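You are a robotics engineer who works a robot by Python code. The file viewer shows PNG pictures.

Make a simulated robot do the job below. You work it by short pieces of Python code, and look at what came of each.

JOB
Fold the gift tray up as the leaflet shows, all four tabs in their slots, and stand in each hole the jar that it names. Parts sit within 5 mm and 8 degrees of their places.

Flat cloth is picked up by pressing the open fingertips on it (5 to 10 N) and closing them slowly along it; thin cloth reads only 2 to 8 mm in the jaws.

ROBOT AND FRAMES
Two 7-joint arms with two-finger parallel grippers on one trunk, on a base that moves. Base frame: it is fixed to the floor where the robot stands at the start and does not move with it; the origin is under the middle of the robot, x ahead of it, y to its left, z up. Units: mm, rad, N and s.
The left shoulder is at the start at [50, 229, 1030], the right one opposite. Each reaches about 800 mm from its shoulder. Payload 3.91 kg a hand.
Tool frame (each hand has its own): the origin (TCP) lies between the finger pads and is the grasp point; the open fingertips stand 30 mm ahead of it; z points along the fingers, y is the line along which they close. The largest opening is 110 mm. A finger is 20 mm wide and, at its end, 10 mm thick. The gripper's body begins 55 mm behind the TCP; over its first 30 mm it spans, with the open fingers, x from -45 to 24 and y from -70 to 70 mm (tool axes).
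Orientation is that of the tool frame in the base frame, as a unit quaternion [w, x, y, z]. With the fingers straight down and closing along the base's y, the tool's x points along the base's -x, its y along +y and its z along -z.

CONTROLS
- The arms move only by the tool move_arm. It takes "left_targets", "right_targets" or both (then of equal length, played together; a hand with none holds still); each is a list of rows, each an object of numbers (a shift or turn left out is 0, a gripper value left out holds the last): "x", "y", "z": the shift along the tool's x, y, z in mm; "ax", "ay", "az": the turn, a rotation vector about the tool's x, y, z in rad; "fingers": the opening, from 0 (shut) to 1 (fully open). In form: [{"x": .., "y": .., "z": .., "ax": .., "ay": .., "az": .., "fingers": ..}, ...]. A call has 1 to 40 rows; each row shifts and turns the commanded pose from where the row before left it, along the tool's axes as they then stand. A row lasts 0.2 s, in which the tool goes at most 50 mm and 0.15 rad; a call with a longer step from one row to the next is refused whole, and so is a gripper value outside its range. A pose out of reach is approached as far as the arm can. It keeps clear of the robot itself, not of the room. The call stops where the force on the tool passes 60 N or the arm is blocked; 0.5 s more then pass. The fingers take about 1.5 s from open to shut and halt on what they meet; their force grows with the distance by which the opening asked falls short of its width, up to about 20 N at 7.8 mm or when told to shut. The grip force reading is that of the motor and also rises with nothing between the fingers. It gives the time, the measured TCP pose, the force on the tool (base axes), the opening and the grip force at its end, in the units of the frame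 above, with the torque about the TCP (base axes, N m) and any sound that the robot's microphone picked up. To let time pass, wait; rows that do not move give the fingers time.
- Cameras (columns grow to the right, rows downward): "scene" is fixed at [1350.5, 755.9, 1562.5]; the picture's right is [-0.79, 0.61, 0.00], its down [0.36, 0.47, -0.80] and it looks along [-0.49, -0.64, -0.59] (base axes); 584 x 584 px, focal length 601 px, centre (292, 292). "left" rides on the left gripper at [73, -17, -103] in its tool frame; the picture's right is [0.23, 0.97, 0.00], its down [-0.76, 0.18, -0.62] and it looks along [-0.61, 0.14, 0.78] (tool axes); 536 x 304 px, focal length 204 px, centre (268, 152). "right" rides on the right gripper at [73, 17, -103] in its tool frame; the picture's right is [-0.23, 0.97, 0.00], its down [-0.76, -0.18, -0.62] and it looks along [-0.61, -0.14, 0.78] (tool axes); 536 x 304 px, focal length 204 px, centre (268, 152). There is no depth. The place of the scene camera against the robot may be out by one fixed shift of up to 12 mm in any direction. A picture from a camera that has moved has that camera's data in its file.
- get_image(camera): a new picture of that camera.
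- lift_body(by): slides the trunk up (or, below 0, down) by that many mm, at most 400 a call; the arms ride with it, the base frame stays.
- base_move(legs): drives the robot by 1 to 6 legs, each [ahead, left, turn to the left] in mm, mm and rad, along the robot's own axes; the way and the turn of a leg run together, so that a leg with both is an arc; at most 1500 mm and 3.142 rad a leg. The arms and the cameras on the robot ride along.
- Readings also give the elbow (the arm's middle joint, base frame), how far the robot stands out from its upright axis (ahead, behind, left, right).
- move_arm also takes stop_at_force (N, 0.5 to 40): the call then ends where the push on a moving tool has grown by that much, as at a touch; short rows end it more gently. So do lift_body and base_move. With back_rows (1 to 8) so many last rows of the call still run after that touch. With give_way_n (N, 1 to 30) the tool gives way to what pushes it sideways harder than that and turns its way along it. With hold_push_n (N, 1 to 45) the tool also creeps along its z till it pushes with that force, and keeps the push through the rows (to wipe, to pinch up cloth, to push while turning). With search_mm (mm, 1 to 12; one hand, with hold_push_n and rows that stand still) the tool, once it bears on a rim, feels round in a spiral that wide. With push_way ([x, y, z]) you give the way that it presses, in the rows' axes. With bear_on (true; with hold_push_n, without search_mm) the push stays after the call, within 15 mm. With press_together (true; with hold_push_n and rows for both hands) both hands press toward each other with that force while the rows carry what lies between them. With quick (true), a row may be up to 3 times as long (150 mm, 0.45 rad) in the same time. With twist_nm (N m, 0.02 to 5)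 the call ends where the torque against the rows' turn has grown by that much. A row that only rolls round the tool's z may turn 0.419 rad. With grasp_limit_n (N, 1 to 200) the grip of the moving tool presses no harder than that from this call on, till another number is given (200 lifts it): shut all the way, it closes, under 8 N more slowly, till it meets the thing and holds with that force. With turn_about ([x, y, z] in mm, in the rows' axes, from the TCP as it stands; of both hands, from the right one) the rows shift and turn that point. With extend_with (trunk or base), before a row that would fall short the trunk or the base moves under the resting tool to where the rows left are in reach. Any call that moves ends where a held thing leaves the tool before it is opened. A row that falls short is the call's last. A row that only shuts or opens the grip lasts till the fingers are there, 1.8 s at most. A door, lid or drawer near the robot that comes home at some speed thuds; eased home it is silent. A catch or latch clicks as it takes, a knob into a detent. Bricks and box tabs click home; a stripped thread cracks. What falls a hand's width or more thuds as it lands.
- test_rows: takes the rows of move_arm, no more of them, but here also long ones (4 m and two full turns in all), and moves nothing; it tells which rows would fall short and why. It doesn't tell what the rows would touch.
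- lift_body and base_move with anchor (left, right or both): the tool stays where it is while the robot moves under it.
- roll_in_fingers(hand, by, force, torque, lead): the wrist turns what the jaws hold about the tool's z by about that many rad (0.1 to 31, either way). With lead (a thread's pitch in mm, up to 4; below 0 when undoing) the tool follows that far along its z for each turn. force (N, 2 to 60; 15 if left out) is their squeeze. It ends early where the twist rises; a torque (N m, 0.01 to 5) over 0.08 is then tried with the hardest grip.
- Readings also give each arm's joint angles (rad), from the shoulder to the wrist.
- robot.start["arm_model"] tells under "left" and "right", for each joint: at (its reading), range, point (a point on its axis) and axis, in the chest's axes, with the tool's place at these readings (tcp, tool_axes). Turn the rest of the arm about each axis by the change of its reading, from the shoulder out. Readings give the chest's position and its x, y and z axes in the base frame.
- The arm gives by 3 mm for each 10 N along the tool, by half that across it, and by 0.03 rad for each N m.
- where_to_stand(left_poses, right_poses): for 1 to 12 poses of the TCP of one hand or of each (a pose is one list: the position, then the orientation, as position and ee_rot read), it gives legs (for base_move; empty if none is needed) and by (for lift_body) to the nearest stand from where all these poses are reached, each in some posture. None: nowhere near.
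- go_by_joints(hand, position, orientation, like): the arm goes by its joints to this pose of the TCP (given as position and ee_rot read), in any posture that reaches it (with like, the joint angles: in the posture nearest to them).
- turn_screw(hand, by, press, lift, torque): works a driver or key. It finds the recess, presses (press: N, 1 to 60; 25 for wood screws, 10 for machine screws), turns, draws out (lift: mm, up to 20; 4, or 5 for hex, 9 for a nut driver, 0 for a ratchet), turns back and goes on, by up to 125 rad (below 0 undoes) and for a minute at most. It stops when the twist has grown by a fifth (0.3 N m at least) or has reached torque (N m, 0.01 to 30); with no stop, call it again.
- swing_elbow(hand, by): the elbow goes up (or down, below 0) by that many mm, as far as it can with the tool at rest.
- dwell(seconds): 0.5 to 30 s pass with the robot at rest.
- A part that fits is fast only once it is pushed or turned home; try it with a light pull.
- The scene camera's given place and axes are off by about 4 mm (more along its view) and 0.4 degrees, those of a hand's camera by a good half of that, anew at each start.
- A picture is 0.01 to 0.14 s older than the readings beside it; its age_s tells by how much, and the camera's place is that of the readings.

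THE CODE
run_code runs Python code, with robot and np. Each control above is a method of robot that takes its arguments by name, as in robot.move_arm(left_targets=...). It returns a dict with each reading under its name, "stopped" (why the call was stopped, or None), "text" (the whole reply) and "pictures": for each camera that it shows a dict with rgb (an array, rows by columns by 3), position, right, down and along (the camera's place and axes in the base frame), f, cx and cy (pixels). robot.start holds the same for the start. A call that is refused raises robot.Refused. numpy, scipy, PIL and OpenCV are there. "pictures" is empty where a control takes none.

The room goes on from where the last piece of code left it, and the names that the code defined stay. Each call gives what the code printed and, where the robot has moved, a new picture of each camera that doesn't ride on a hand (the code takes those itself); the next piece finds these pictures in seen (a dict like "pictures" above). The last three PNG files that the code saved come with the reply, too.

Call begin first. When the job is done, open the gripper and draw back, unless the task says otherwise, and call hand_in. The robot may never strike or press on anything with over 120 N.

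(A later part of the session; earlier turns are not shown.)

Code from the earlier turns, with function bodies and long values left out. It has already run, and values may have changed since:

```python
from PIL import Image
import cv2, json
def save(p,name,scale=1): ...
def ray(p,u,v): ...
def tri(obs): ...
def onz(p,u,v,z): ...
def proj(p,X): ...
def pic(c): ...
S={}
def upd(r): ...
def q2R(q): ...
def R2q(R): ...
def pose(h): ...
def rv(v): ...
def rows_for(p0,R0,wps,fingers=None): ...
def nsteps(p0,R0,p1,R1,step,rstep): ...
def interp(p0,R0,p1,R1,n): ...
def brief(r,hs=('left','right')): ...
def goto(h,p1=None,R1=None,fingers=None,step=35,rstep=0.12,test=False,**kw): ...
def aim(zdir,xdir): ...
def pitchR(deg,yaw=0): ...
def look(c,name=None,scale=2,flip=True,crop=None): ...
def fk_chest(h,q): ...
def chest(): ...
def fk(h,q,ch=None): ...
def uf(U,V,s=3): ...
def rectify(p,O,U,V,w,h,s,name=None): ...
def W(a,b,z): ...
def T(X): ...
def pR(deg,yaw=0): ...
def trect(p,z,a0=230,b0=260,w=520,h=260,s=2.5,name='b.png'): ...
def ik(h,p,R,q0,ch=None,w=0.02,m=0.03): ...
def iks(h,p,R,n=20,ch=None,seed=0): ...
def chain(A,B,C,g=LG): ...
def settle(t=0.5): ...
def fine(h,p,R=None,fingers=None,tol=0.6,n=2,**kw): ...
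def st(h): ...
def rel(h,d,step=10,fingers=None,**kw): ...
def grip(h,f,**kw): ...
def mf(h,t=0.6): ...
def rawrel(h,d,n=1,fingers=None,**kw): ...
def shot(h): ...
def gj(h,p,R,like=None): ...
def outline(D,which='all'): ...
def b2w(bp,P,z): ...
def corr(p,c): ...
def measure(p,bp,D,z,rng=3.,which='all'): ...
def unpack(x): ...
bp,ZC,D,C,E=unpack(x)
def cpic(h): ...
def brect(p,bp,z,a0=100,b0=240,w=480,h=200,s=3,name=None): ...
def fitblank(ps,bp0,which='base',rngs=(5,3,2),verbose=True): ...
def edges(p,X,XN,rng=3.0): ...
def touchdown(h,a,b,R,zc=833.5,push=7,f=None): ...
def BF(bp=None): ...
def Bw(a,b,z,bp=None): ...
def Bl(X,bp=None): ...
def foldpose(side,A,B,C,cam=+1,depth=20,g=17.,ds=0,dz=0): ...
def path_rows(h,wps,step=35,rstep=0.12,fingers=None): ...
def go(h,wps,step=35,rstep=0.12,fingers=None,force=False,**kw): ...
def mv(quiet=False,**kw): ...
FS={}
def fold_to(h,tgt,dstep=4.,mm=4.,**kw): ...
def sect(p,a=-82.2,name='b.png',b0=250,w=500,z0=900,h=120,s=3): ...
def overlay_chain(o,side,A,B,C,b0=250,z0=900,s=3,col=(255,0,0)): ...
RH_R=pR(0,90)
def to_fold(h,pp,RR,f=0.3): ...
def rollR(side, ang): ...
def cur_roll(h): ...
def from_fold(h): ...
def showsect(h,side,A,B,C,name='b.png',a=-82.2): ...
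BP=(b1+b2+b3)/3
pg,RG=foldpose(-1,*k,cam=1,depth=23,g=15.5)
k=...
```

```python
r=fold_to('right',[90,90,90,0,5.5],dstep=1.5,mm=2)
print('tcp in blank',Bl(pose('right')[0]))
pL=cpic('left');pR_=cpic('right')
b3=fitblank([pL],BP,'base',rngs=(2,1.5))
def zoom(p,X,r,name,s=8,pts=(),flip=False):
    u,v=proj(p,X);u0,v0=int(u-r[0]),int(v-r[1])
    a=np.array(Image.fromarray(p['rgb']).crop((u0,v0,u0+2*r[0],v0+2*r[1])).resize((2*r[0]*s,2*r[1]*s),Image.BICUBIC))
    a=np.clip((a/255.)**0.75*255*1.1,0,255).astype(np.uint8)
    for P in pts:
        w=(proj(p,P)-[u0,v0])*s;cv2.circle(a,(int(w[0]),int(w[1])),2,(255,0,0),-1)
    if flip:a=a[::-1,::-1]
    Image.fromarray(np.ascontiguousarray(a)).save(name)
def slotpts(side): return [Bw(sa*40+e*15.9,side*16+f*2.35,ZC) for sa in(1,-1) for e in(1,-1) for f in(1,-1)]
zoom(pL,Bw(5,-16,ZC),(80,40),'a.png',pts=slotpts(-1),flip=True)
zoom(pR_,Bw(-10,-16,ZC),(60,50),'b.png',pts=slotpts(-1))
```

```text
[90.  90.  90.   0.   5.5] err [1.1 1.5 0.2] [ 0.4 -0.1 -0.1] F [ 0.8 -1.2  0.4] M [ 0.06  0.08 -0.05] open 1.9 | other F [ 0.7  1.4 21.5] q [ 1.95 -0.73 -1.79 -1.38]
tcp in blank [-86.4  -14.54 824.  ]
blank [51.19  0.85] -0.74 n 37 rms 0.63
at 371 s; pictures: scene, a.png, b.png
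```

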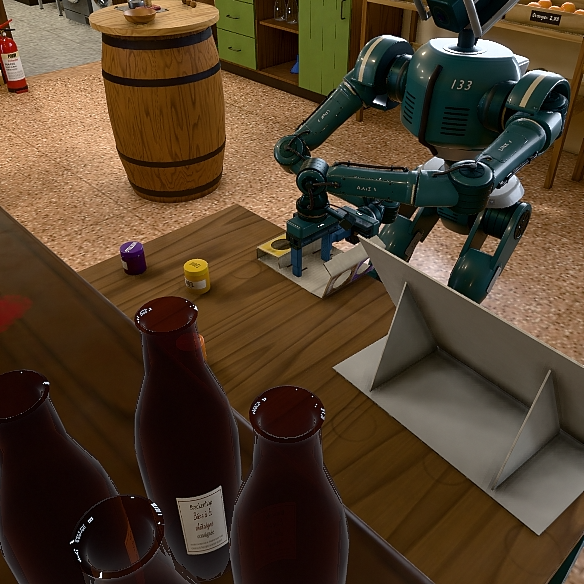

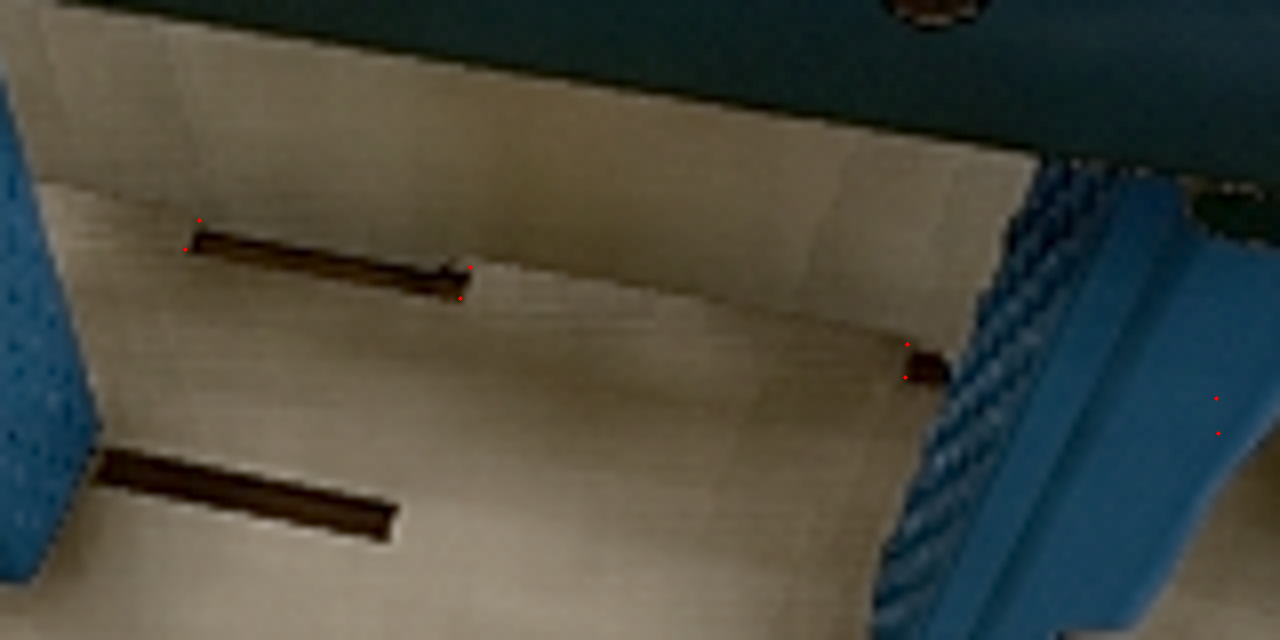

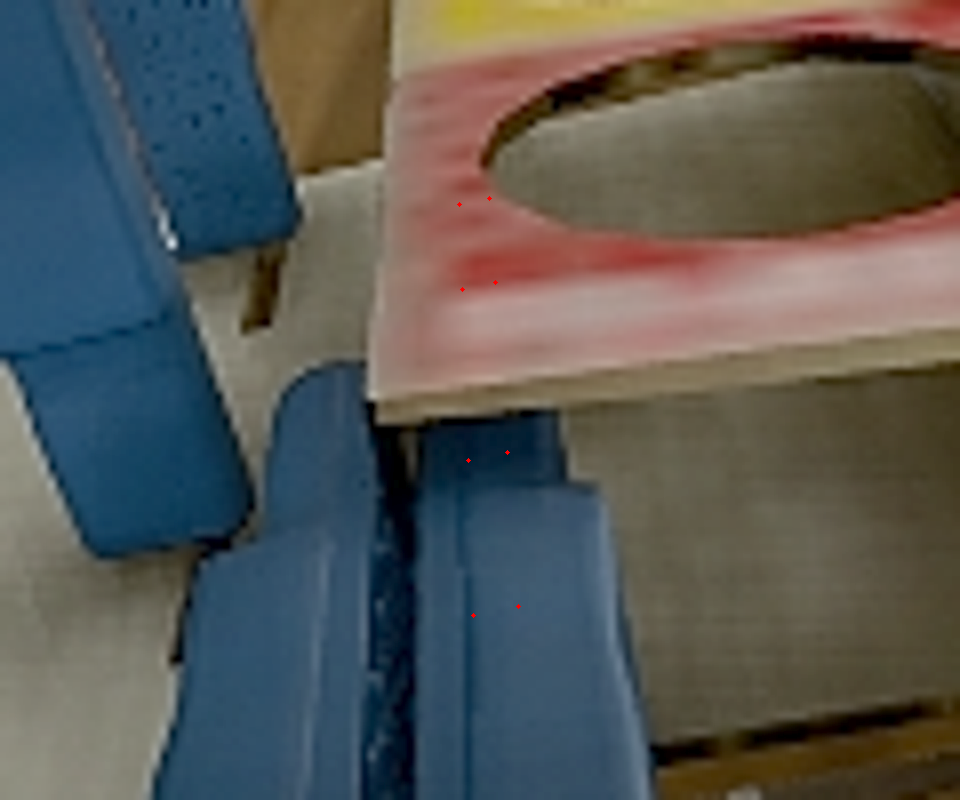

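```python
for dz in(3.5,2,0.5,-1):
    r=fold_to('right',[90,90,90,0,dz],mm=0.75)
    if S['right_mean force'][2]>8:break
print(r['text'][-400:])
pL=cpic('left')
zoom(pL,Bw(5,-16,ZC),(80,40),'a.png',pts=slotpts(-1),flip=True)
p=showsect('right',-1,90,90,90,'b.png')
```

```text
[90.  90.  90.   0.   3.5] err [ 1.3  1.4 -1.4] [ 0.4 -0.1 -0.1] F [2.8 0.3 0.4] M [-0.01  0.06 -0.04] open 1.9 | other F [ 0.4  1.1 21.2] q [ 1.94 -0.74 -1.78 -1.38]
[90. 90. 90.  0.  2.] err [1.3 1.4 0.1] [ 0.4 -0.1 -0.2] F [ 2.3 -0.   0.9] M [ 0.02  0.08 -0.04] open 1.9 | other F [ 0.   0.8 21.5] q [ 1.94 -0.74 -1.78 -1.38]
[90.  90.  90.   0.   0.5] err [1.5 1.9 0.6] [ 0.4 -0.1 -0.1] F [-0.6  0.4  2.4] M [ 0.01  0.11 -0.04] open 1.9 | other F [ 0.7  0.5 21. ] q [ 1.93 -0.74 -1.78 -1.37]
[90. 90. 90.  0. -1.] err [1.5 1.9 2.1] [ 0.4 -0.1 -0.1] F [-1.8 -0.2  7. ] M [-0.01  0.17 -0.04] open 1.9 | other F [ 1.6  0.3 20.7] q [ 1.93 -0.74 -1.78 -1.37]
, -1.855, 1.932, -0.737, -1.784, -1.374]
right_elbow: [423.9, -441.2, 888.4]
right joints allow a turn about the tool's z of: [4.712, -2.094]
trunk travel left (down, up): [-295.0, 208.0]
robot x, y, heading: [109.1, -159.9, 0.104]
stands out: [590.0, 295.0, 314.0, 373.0]
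chest position: [107.0, -160.9, 1076.1]
chest axes: [[0.9943, 0.1066, 0.0022], [-0.1066, 0.9943, 0.0], [-0.0022, -0.0002, 1.0]]
at 376 s; pictures: scene, a.png, b.png
```

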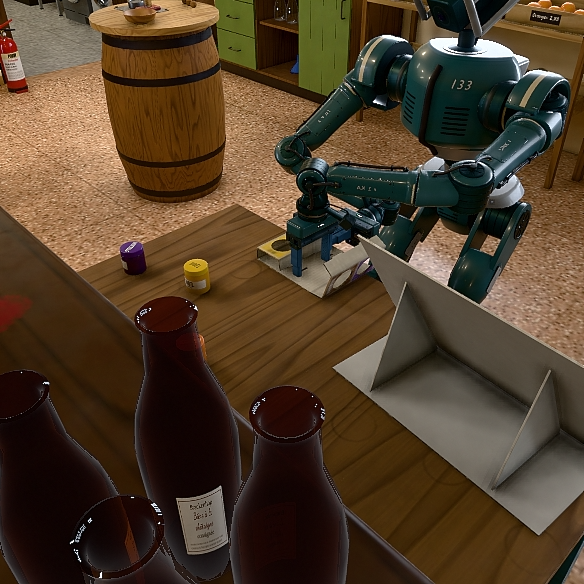

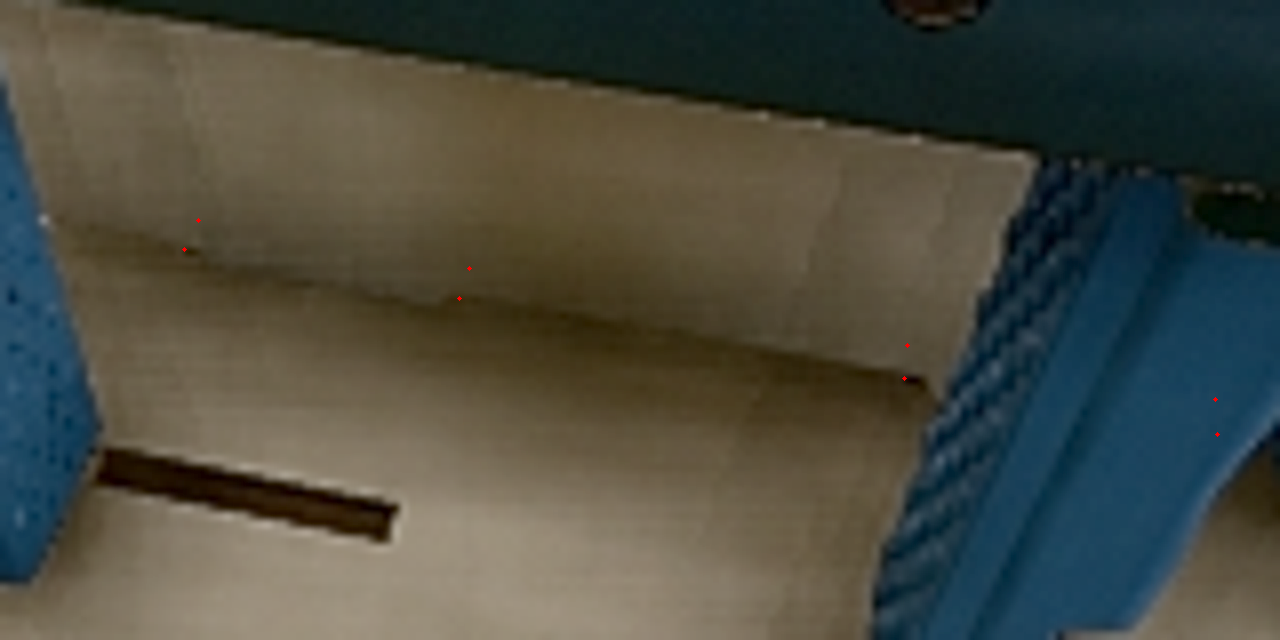

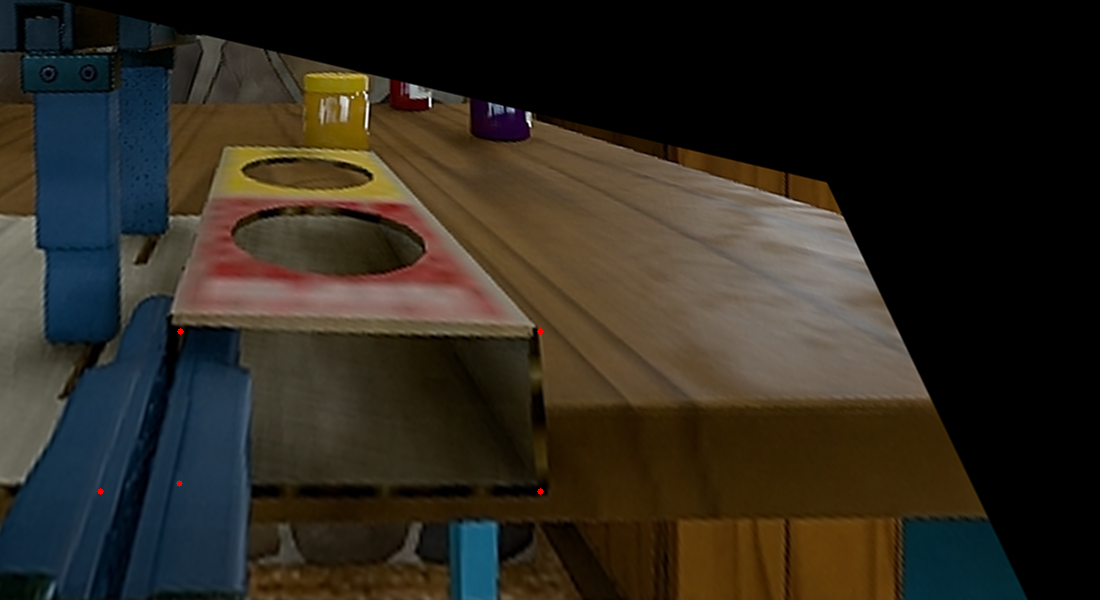

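```python
for ds,dz in((0,1),(1.5,1),(2.5,0.5),(3.2,0)):
    r=fold_to('right',[90,90,90,ds,dz],mm=0.5)
    print(Bl(pose('right')[0]))
pL=cpic('left')
zoom(pL,Bw(5,-16,ZC),(80,40),'a.png',pts=slotpts(-1),flip=True)
```

```text
[90. 90. 90.  0.  1.] err [1.5 1.8 0.1] [ 0.4 -0.1 -0.2] F [-1.1  0.8  1.3] M [ 0.    0.05 -0.02] open 1.9 | other F [ 0.9  1.1 20.5] q [ 1.93 -0.74 -1.78 -1.38]
[-85.97 -14.17 819.4 ]
[90.  90.  90.   1.5  1. ] err [1.2 2.2 0.6] [ 0.4 -0.1 -0.1] F [0.4 0.7 0.5] M [-0.05  0.03  0.  ] open 1.9 | other F [ 0.6  1.1 21. ] q [ 1.94 -0.74 -1.78 -1.38]
[-86.26 -15.25 819.9 ]
[90.  90.  90.   2.5  0.5] err [ 1.2  1.6 -0.2] [ 0.2 -0.1 -0.1] F [0.2 1.  0.8] M [-0.    0.06  0.01] open 1.9 | other F [ 0.1  0.5 20.9] q [ 1.94 -0.74 -1.78 -1.37]
[-86.3  -16.85 818.6 ]
[90.  90.  90.   3.2  0. ] err [ 1.2  1.8 -0.6] [ 0.3 -0.1 -0. ] F [0.9 1.5 0.3] M [0.01 0.1  0.  ] open 1.9 | other F [ 0.4  0.5 21.4] q [ 1.94 -0.74 -1.78 -1.37]
[-86.35 -17.35 817.7 ]
at 382 s; pictures: scene, a.png
```

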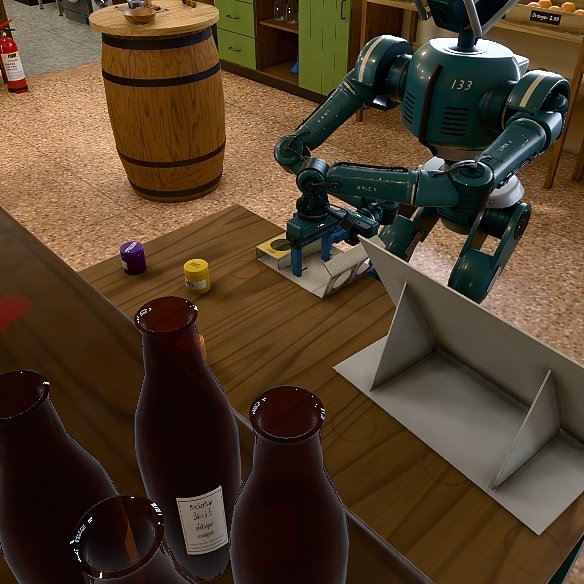

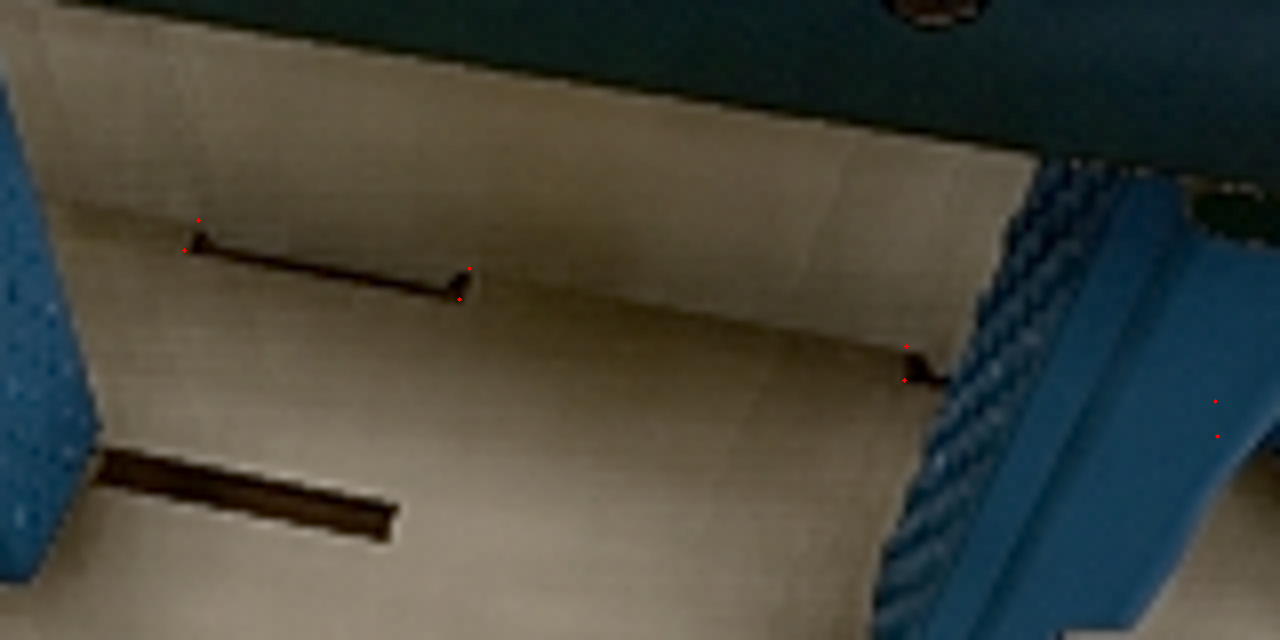

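```python
for ds,dz in((2.7,-1.5),(2.7,-3),(2.7,-4)):
    r=fold_to('right',[90,90,90,ds,dz],mm=0.5)
    print(Bl(pose('right')[0]),[l for l in r['text'].split('\n') if 'sound' in l or 'click' in l or 'hear' in l])
    if S['right_mean force'][2]>9:break
pL=cpic('left')
zoom(pL,Bw(5,-16,ZC),(80,40),'a.png',pts=slotpts(-1),flip=True)
```

```text
* heard click, click
[90.  90.  90.   2.7 -1.5] err [1.4 1.9 0. ] [-0.2 -0.1 -0.1] F [1.9 1.3 3.6] M [-0.16 -0.04  0.  ] open 1.7 | other F [ 0.5  0.5 20.9] q [ 1.93 -0.74 -1.78 -1.38]
[-86.09 -16.77 816.8 ] ['heard: click, click']
[90.  90.  90.   2.7 -3. ] err [1.4 1.9 1.2] [-0.3 -0.2 -0. ] F [1.3 1.7 4.8] M [-0.16 -0.03  0.02] open 1.7 | other F [ 0.7  0.6 20.9] q [ 1.93 -0.74 -1.78 -1.38]
[-86.09 -16.77 816.5 ] []
[90.  90.  90.   2.7 -4. ] err [1.3 0.4 2. ] [-0.3 -0.1  0.2] F [3.6 2.9 5.3] M [-0.21 -0.05  0.05] open 1.7 | other F [ 0.1  0.3 21. ] q [ 1.93 -0.74 -1.78 -1.38]
[-86.23 -18.27 816.3 ] []
at 386 s; pictures: scene, a.png
```

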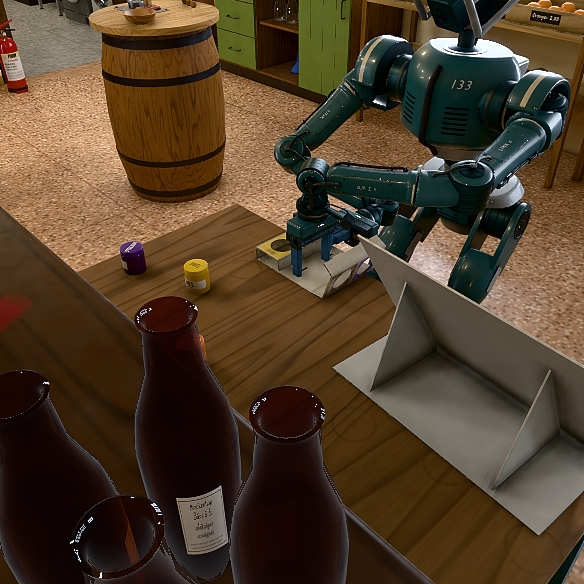

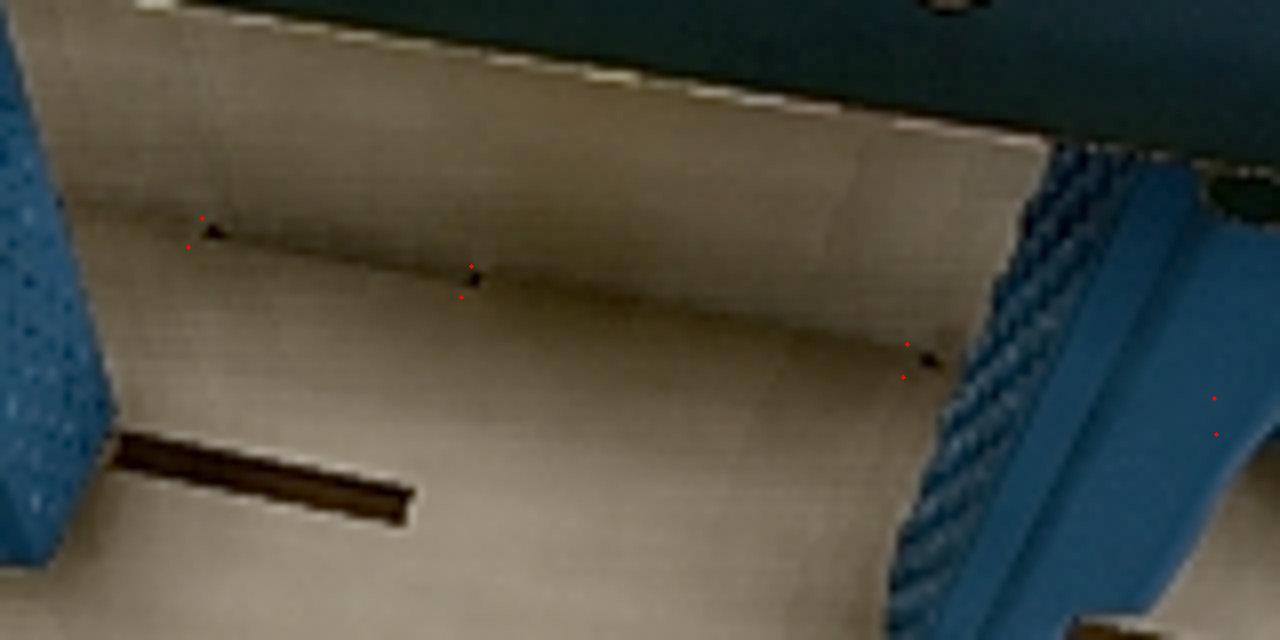

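```python
r=fold_to('right',[90,90,90,2,-1.2],mm=0.7)
r=grip('right',0.13)
r=rel('right',[-38,0,0],step=6);settle();st('right')
p=showsect('right',-1,90,90,90,'b.png')
r=rel('left',[0,0,25]);settle()
pL=cpic('left')
b3=fitblank([pL],BP,'base',rngs=(3,2))
zoom(pL,Bw(5,-16,ZC),(80,40),'a.png',pts=slotpts(-1),flip=True)
```

```text
[90.  90.  90.   2.  -1.2] err [2.2 0.3 0.8] [-0.1 -0.1  0.1] F [ 0.5 -2.1  0. ] M [-0.08 -0.18 -0.05] open 1.9 | other F [ 0.   1.1 21.1] q [ 1.94 -0.74 -1.78 -1.38]
right T [-73.  -15.7 816.6] F [ 0.2  1.  -0.2] M [-0.01 -0.03  0.  ] open 13.9 gf 0.0 q [ 0.7   0.37 -1.74  2.   -0.94 -1.75 -1.52]
blank [50.61 -0.38] -0.66 n 37 rms 1.04
at 393 s; pictures: scene, b.png, a.png
```

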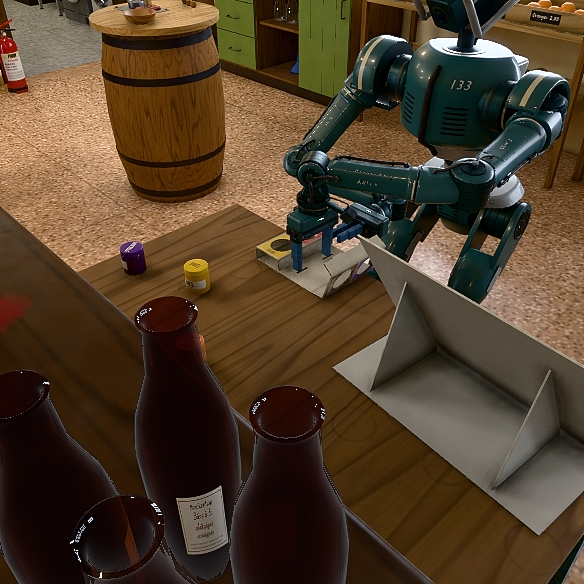

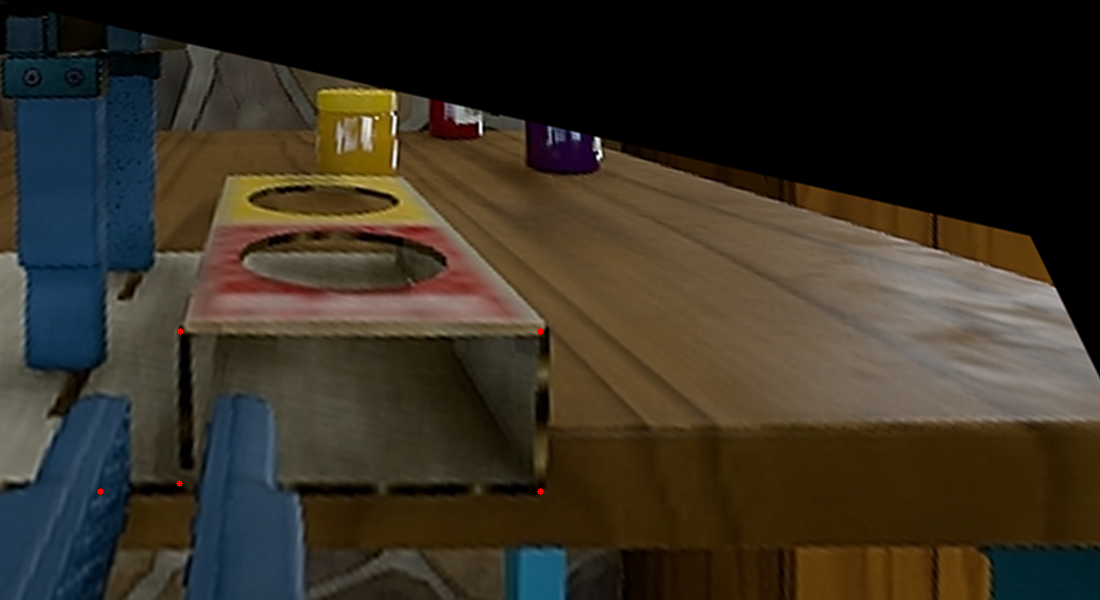

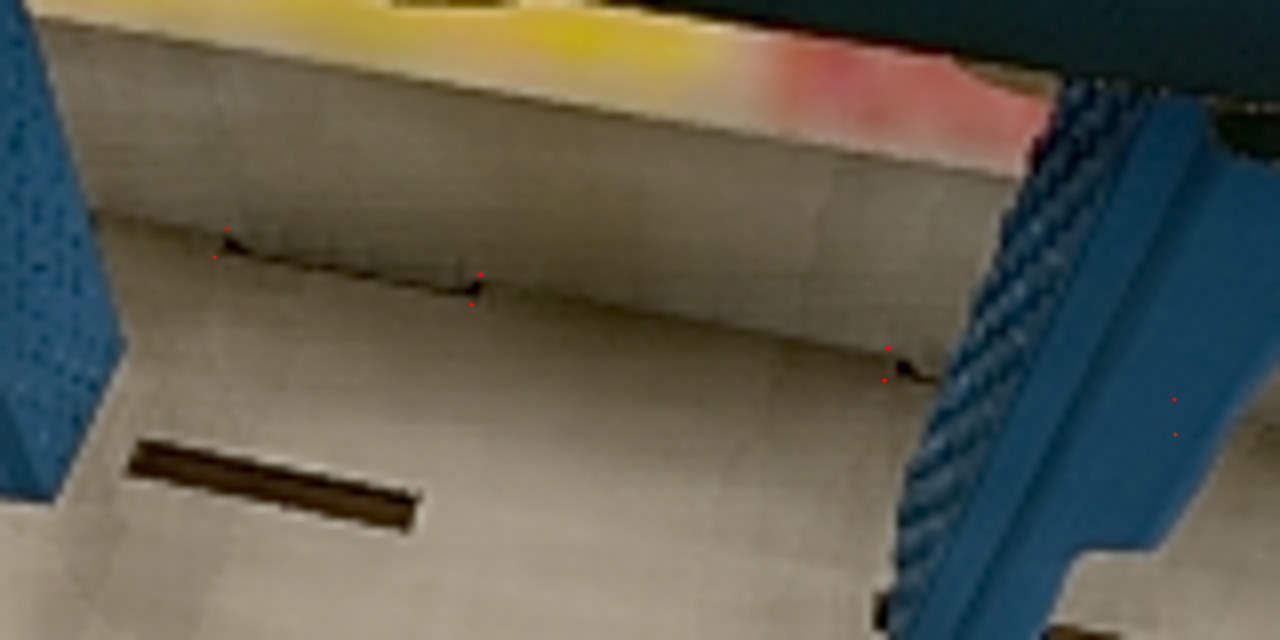

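```python
r=go('left',[(W(70,15,940),None),(W(60,120,990),pR(10,-40))])
kL=[5,67,82]
pp,RR=foldpose(1,*kL,cam=1,depth=-20,g=15.5)
print(T(pp))
go('left',[(W(50,220,990),pR(35,-10)),(W(45,230,950),pR(85,0))],fingers=0.3)
go('left',[(W(20,240,945),RR),(W(-60,240,885),RR)])
go('left',[(pp,RR)],step=20);st('left')
r=go('right',[(W(-75,-150,850),None)]);st('right')
from_fold('right')
```

```text
[-77.49 129.91 879.86]
left T [-78.5 132.5 880.3] F [0.5 0.6 0.5] M [-0.01 -0.01 -0.02] open 32.3 gf 0.1 q [ 0.75  0.73 -1.7   2.36 -0.9  -1.66  0.46]
right T [ -73.4 -148.9  850.1] F [ 0.2  1.6 -0.5] M [ 0.06 -0.01 -0.01] open 13.9 gf 0.1 q [ 0.75  0.87 -1.76  2.31 -0.95 -1.61 -1.39]
right T [  50.6 -220.8  992.2] F [1.2 0.1 0.4] M [ 0.    0.04 -0.01] open 13.9 gf 0.0 q [ 1.4   1.01 -1.14  2.02  1.16 -1.44  0.79]
at 414 s; pictures: scene
```

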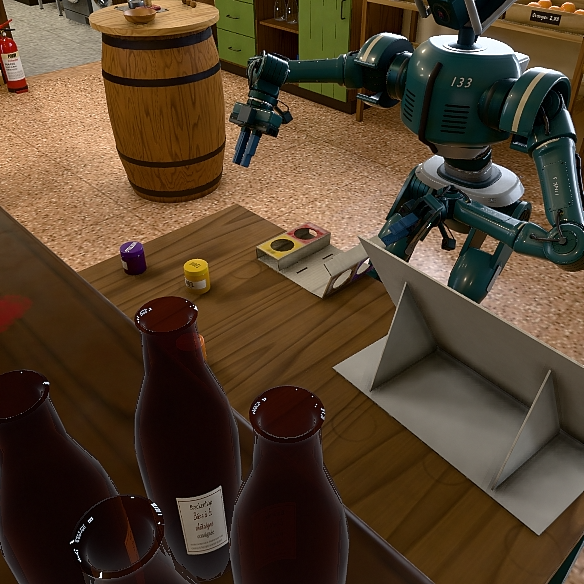

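```python
_outline=outline
def outline(D,which='all'):
    if which=='leftbase':
        P,N,K=_outline(D,'base');m=P[:,1]>5;return P[m],N[m],K[m]
    return _outline(D,which)
r=go('right',[(W(20,-10,960),pR(5,10))],fingers=0.7);settle()
p=cpic('right');b1=fitblank([p],BP,'leftbase',rngs=(4,3,2))
o=brect(p,b1,ZC,name='a.png')
r=go('right',[(W(68,0,930),pR(0,70)),(W(68,0,880),RH_R)]);settle()
p=cpic('right');b2=fitblank([p],b1,'leftbase',rngs=(3,2))
BP=(b1+b2)/2
p=showsect('left',1,*kL,'b.png')
```

```text
blank [51.8   0.22] -0.65 n 47 rms 0.44
blank [51.34 -0.46] -0.65 n 34 rms 0.63
at 420 s; pictures: scene, a.png, b.png
```

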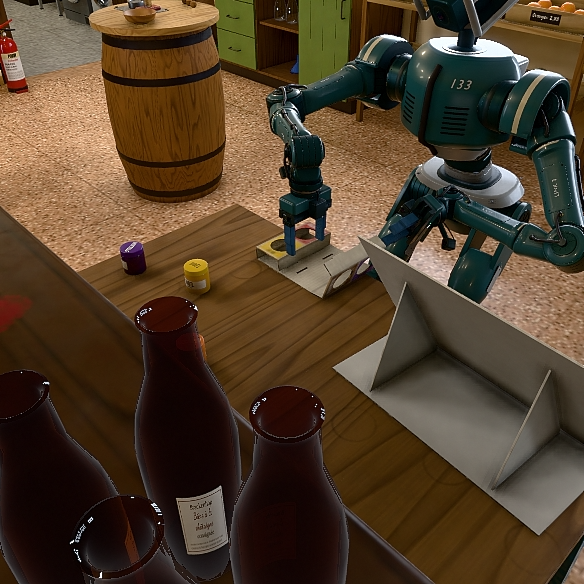

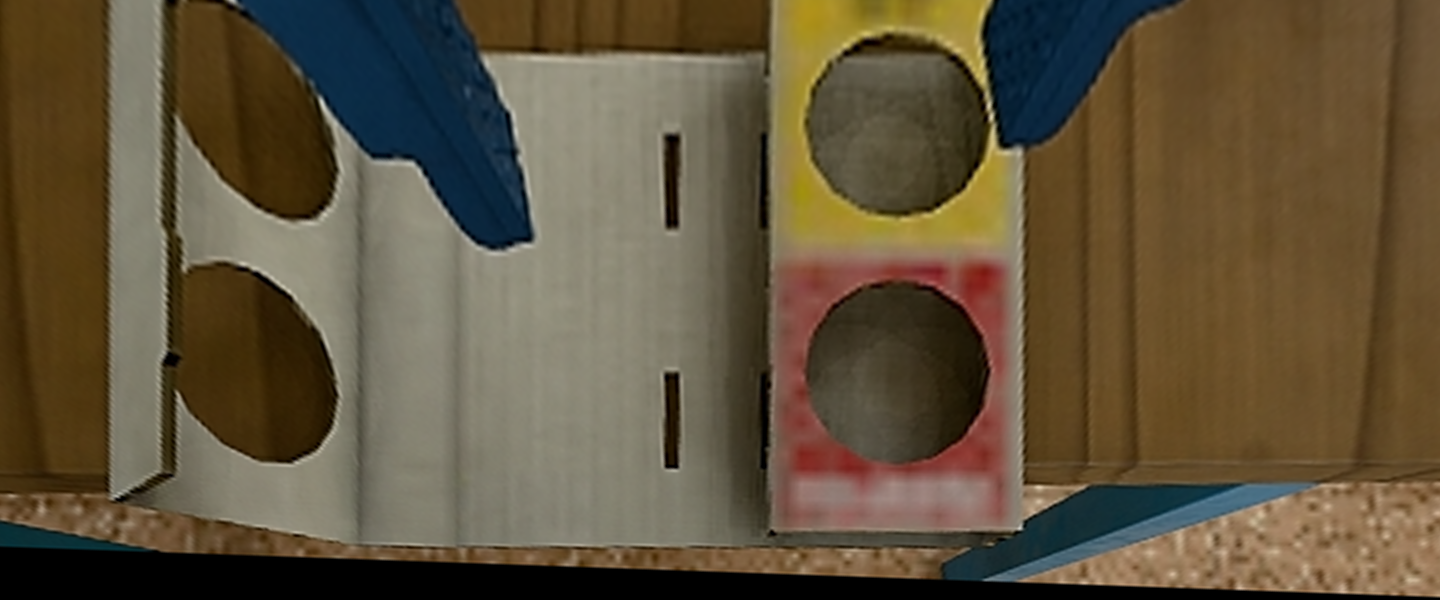

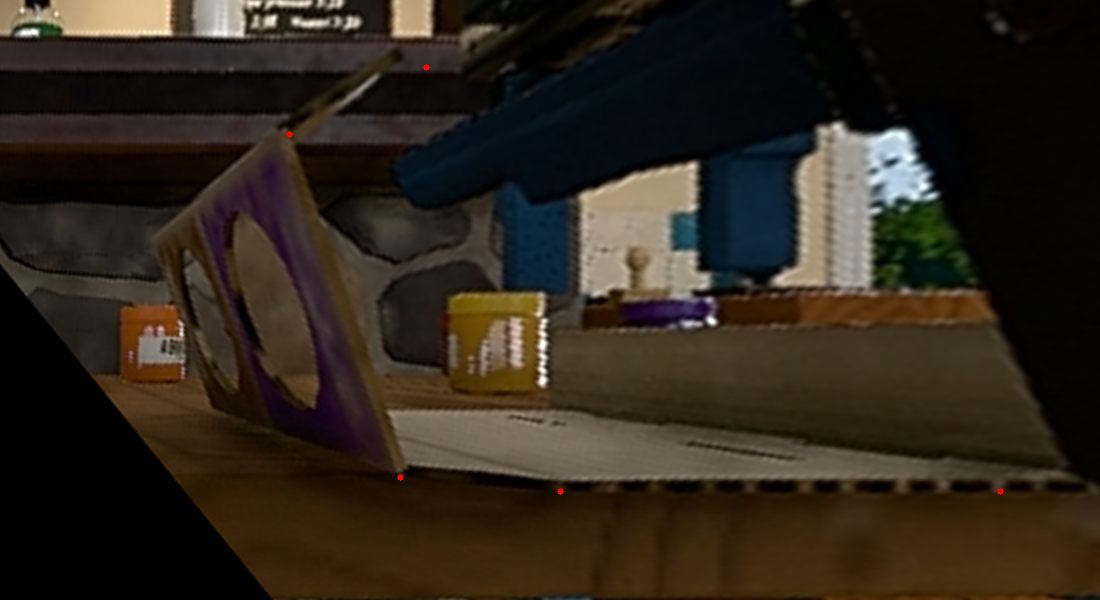

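```python
r=fine('right',W(68,-0.8,872),RH_R)
r=goto('right',W(68,-0.8,842),RH_R,step=4,quiet=True,stop_at_force=3)
r=touchdown('right',68,-0.8,RH_R,push=12)
r=rawrel('right',[0,0,0],n=3,hold_push_n=18,bear_on=True);st('right')
k=[5,66,75]
pg,RG=foldpose(1,*k,cam=1,depth=23,g=15.5)
r=goto('left',pg-BF()[1][:,0]*42,RG,step=5,quiet=True,fingers=0.2)
r=goto('left',pg,RG,step=5,quiet=True,stop_at_force=3)
r=fine('left',pg,RG,n=3);print(T(pg))
r=grip('left',0);print(mf('left'));st('left')
FS.update(side=1,cam=1,depth=23,g=15.5,ang=k+[0,0])
p=showsect('left',1,*k,'a.png')
for k in([5,85,90],[5,108,98],[35,92,92],[60,90,90],[75,94,92]): r=fold_to('left',k,dstep=2.5)
p=showsect('left',1,*k,'b.png')
```

```text
right T [ 68.8  -1.  871.7] F [-0.8  0.2  0.1] M [-0.   -0.02  0.  ] open 77.5 gf 0.0 q [ 1.46  0.17 -1.44  1.2   1.42 -1.64 -0.55]
right T [ 67.9  -2.  840.2] F [ 0.   0.2 -0.3] M [ 0.02 -0.03  0.  ] open 77.5 gf 0.0 q [ 1.4   0.16 -1.45  1.19  1.38 -1.59 -0.56]
STOPPED: stopped in row 8 (right hand): the force on the tool changed by as much as was asked; the commanded pose now l
right T [ 67.   -0.6 832.4] F [-1.6 -2.  12.4] M [-0.06  0.1   0.02] open 77.0 gf 0.1 q [ 1.39  0.16 -1.46  1.18  1.37 -1.58 -0.56]
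right T [ 67.   -0.6 832.4] F [-2.4 -3.2 18.6] M [-0.1   0.15  0.05] open 77.0 gf 0.0 q [ 1.39  0.16 -1.45  1.18  1.37 -1.58 -0.56]
left T [-34.8 132.  881.6] F [0.5 0.7 1.1] M [ 0.01 -0.    0.02] open 21.6 gf 0.0 q [ 0.8   0.72 -1.59  2.27 -0.78 -1.55  0.62]
[-34.44 131.33 881.33]
[0.82 0.6  2.33]
left T [-34.1 130.3 881.8] F [ 0.2 -1.   2.8] M [ 0.03 -0.04  0.02] open 1.8 gf 20.1 q [ 0.8   0.72 -1.59  2.27 -0.79 -1.55  0.62]
[ 5. 85. 90.  0.  0.] err [ 0.5 -0.4  2.1] [ 0.1 -0.1  0.1] F [0.9 0.3 2.5] M [ 0.01 -0.06 -0.01] open 1.8 | other F [-2.  -1.7 17.3] q [ 2.22 -0.74 -1.66  0.07]
[  5. 108.  98.   0.   0.] err [ 1.3 -2.   0.7] [0.3 0.  0.2] F [ 2.7 -0.2  1.2] M [-0.03 -0.08  0.01] open 1.8 | other F [-1.5 -1.9 17.5] q [ 2.14 -0.7  -1.75 -0.4 ]
[35. 92. 92.  0.  0.] err [ 0.8  0.6 -0.3] [0.3 0.1 0.4] F [-0.5  2.1  0. ] M [-0.06  0.03  0.02] open 2.1 | other F [-1.8 -2.6 17.7] q [ 2.11 -0.66 -1.8  -0.54]
[60. 90. 90.  0.  0.] err [ 1.5 -1.  -0.1] [-0.3 -0.1  0.3] F [-1.2  3.  -0. ] M [-0.08  0.01 -0.03] open 2.1 | other F [-1.5 -2.  17.6] q [ 2.01 -0.69 -1.79 -0.91]
[75. 94. 92.  0.  0.] err [ 0.6 -1.8 -0.9] [-0.  -0.2  0.3] F [-3.9  2.6  0.1] M [-0.02 -0.11  0.04] open 2.1 | other F [-0.3 -2.  17.3] q [ 1.93 -0.69 -1.8  -1.22]
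at 454 s; pictures: scene, a.png, b.png
```

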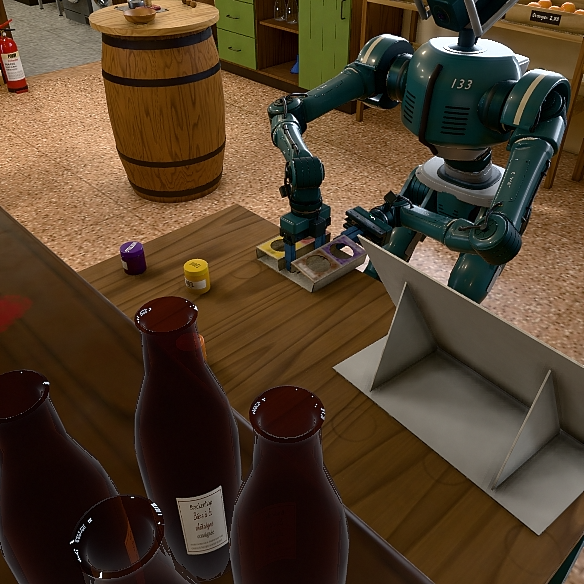

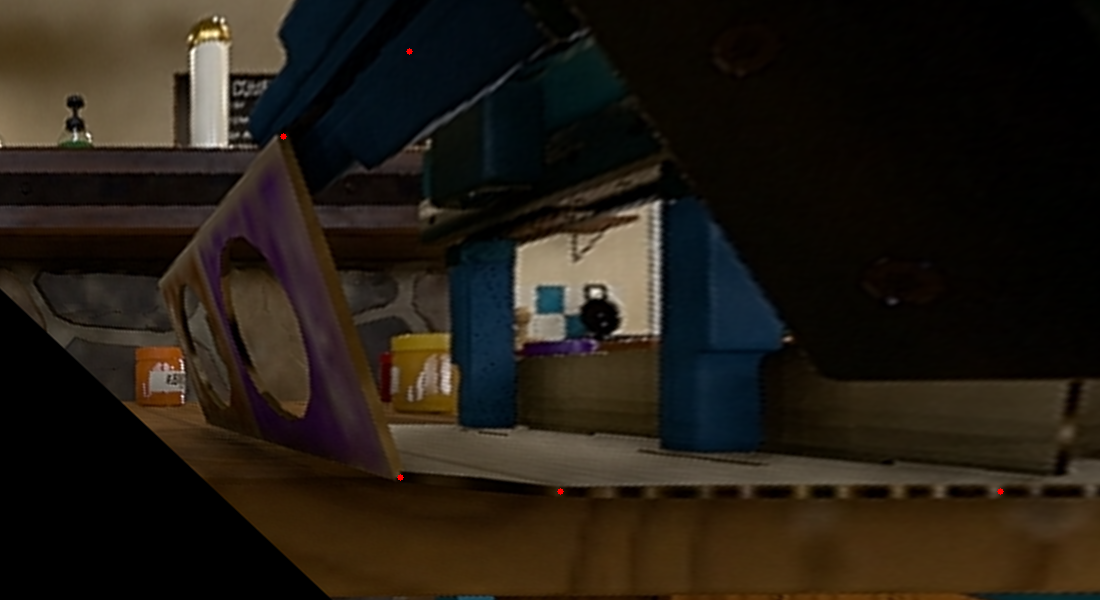

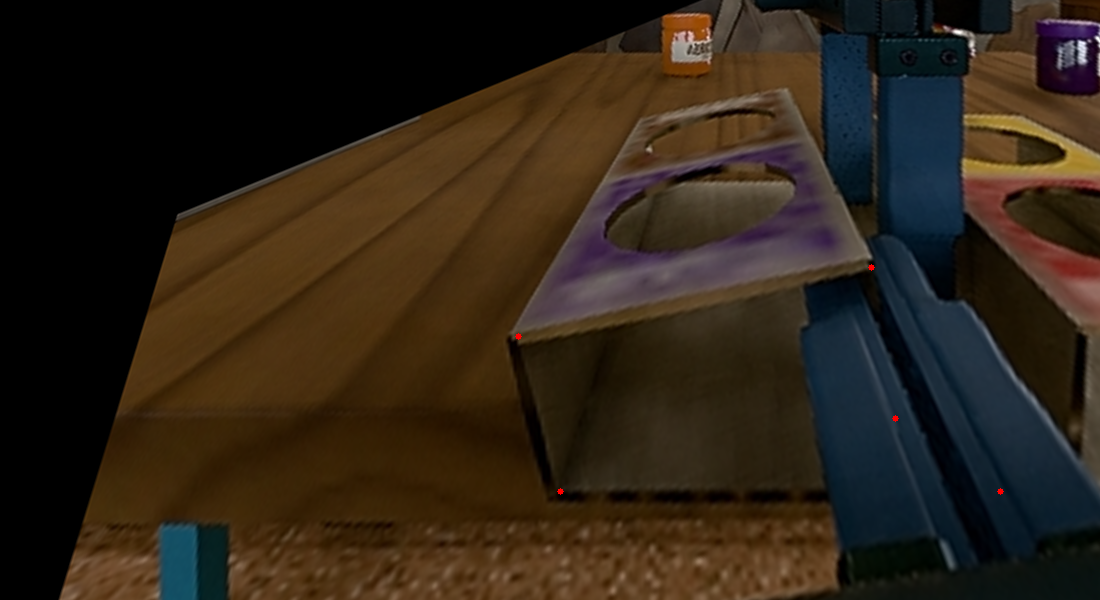

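```python
r=fold_to('left',[90,90,90,1,5],dstep=1.5,mm=2)
print('tcp in blank',Bl(pose('left')[0]))
pR_=cpic('right')
b3=fitblank([pR_],BP,'leftbase',rngs=(2,1.5))
zoom(pR_,Bw(5,16,ZC),(80,40),'a.png',pts=slotpts(1),flip=True)
p=showsect('left',1,90,90,90,'b.png')
```

```text
[90. 90. 90.  1.  5.] err [ 1.4 -1.8  1. ] [ 0.1 -0.2  0.4] F [-0.4  2.9 -0.2] M [-0.1  -0.11 -0.01] open 2.1 | other F [-0.4 -2.4 17.6] q [ 1.9  -0.68 -1.8  -1.36]
tcp in blank [-86.13  15.22 824.3 ]
blank [52.13 -0.13] -0.7 n 1 rms 0.0
at 456 s; pictures: scene, a.png, b.png
```

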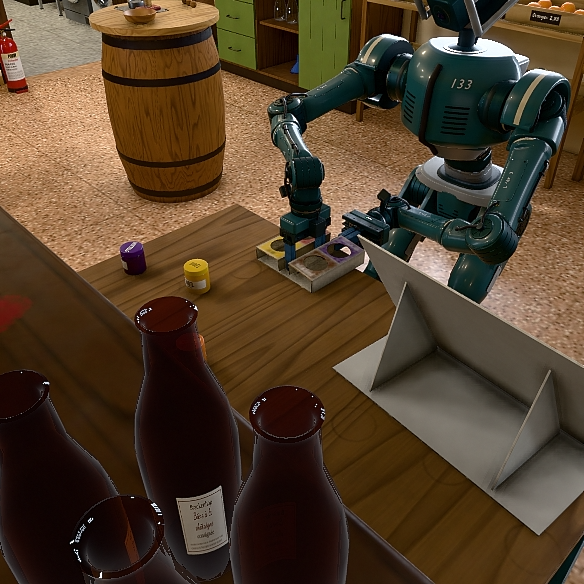

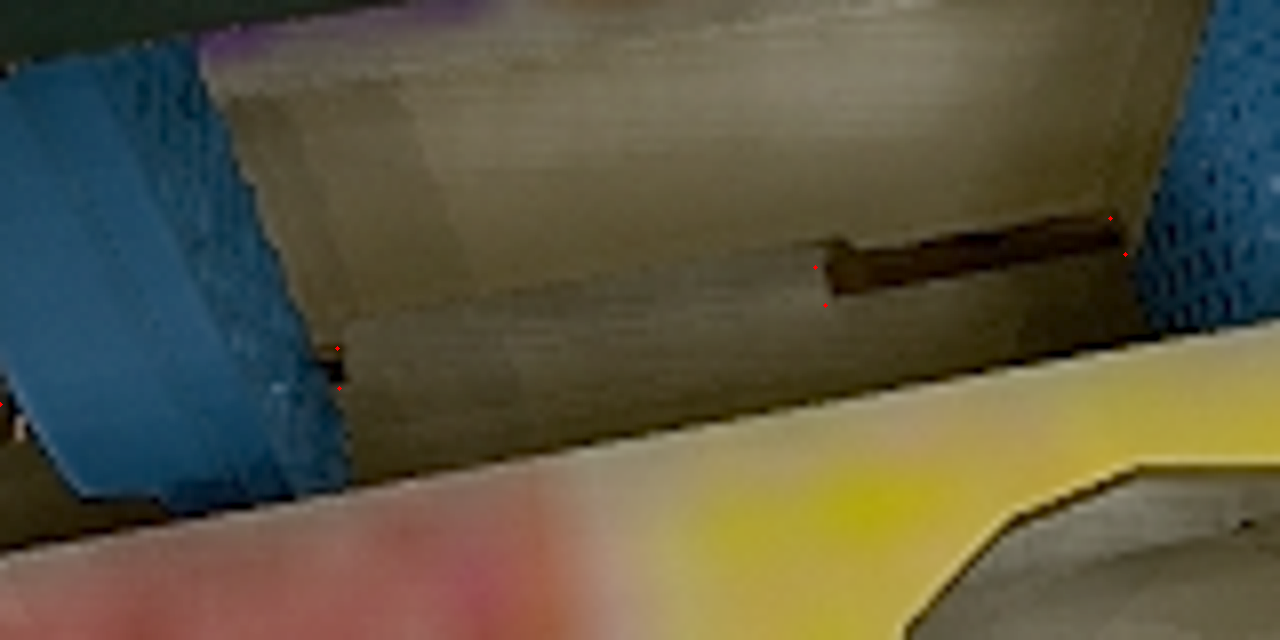

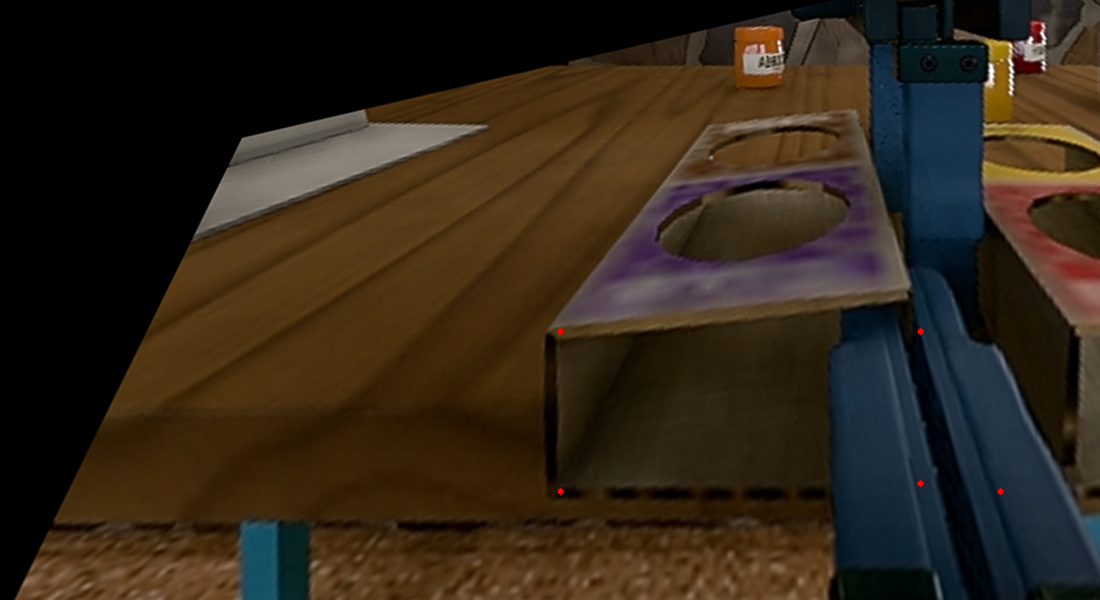

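```python
for ds,dz in((1,2.5),(1,0.5),(1,-1)):
    r=fold_to('left',[90,90,90,ds,dz],mm=0.6)
    print(Bl(pose('left')[0]))
    if S['left_mean force'][2]>3:break
pR_=cpic('right')
zoom(pR_,Bw(5,16,ZC),(80,40),'a.png',pts=slotpts(1),flip=True)
p=showsect('left',1,90,90,90,'b.png')
```

```text
[90.  90.  90.   1.   2.5] err [ 1.4 -0.7  0.4] [ 0.1 -0.1  0.2] F [-1.7  0.7  0.5] M [-0.   -0.15 -0.01] open 1.9 | other F [-0.8 -1.7 17.6] q [ 1.89 -0.69 -1.8  -1.36]
[-86.13  16.32 821.2 ]
[90.  90.  90.   1.   0.5] err [ 1.5 -1.  -0.1] [-0.  -0.1  0.3] F [-3.5  1.7  0.4] M [-0.05 -0.17 -0.05] open 1.9 | other F [-0.1 -2.  16.9] q [ 1.88 -0.69 -1.79 -1.35]
[-85.96  16.01 818.7 ]
  * heard click, click
[90. 90. 90.  1. -1.] err [ 1.9 -1.5  1.7] [ 0.1 -0.1  0.4] F [-1.8  0.   1.1] M [-0.03 -0.11 -0.04] open 1.9 | other F [-0.3 -1.8 17.3] q [ 1.88 -0.69 -1.79 -1.35]
[-85.61  15.48 819.  ]
at 461 s; pictures: scene, a.png, b.png
```

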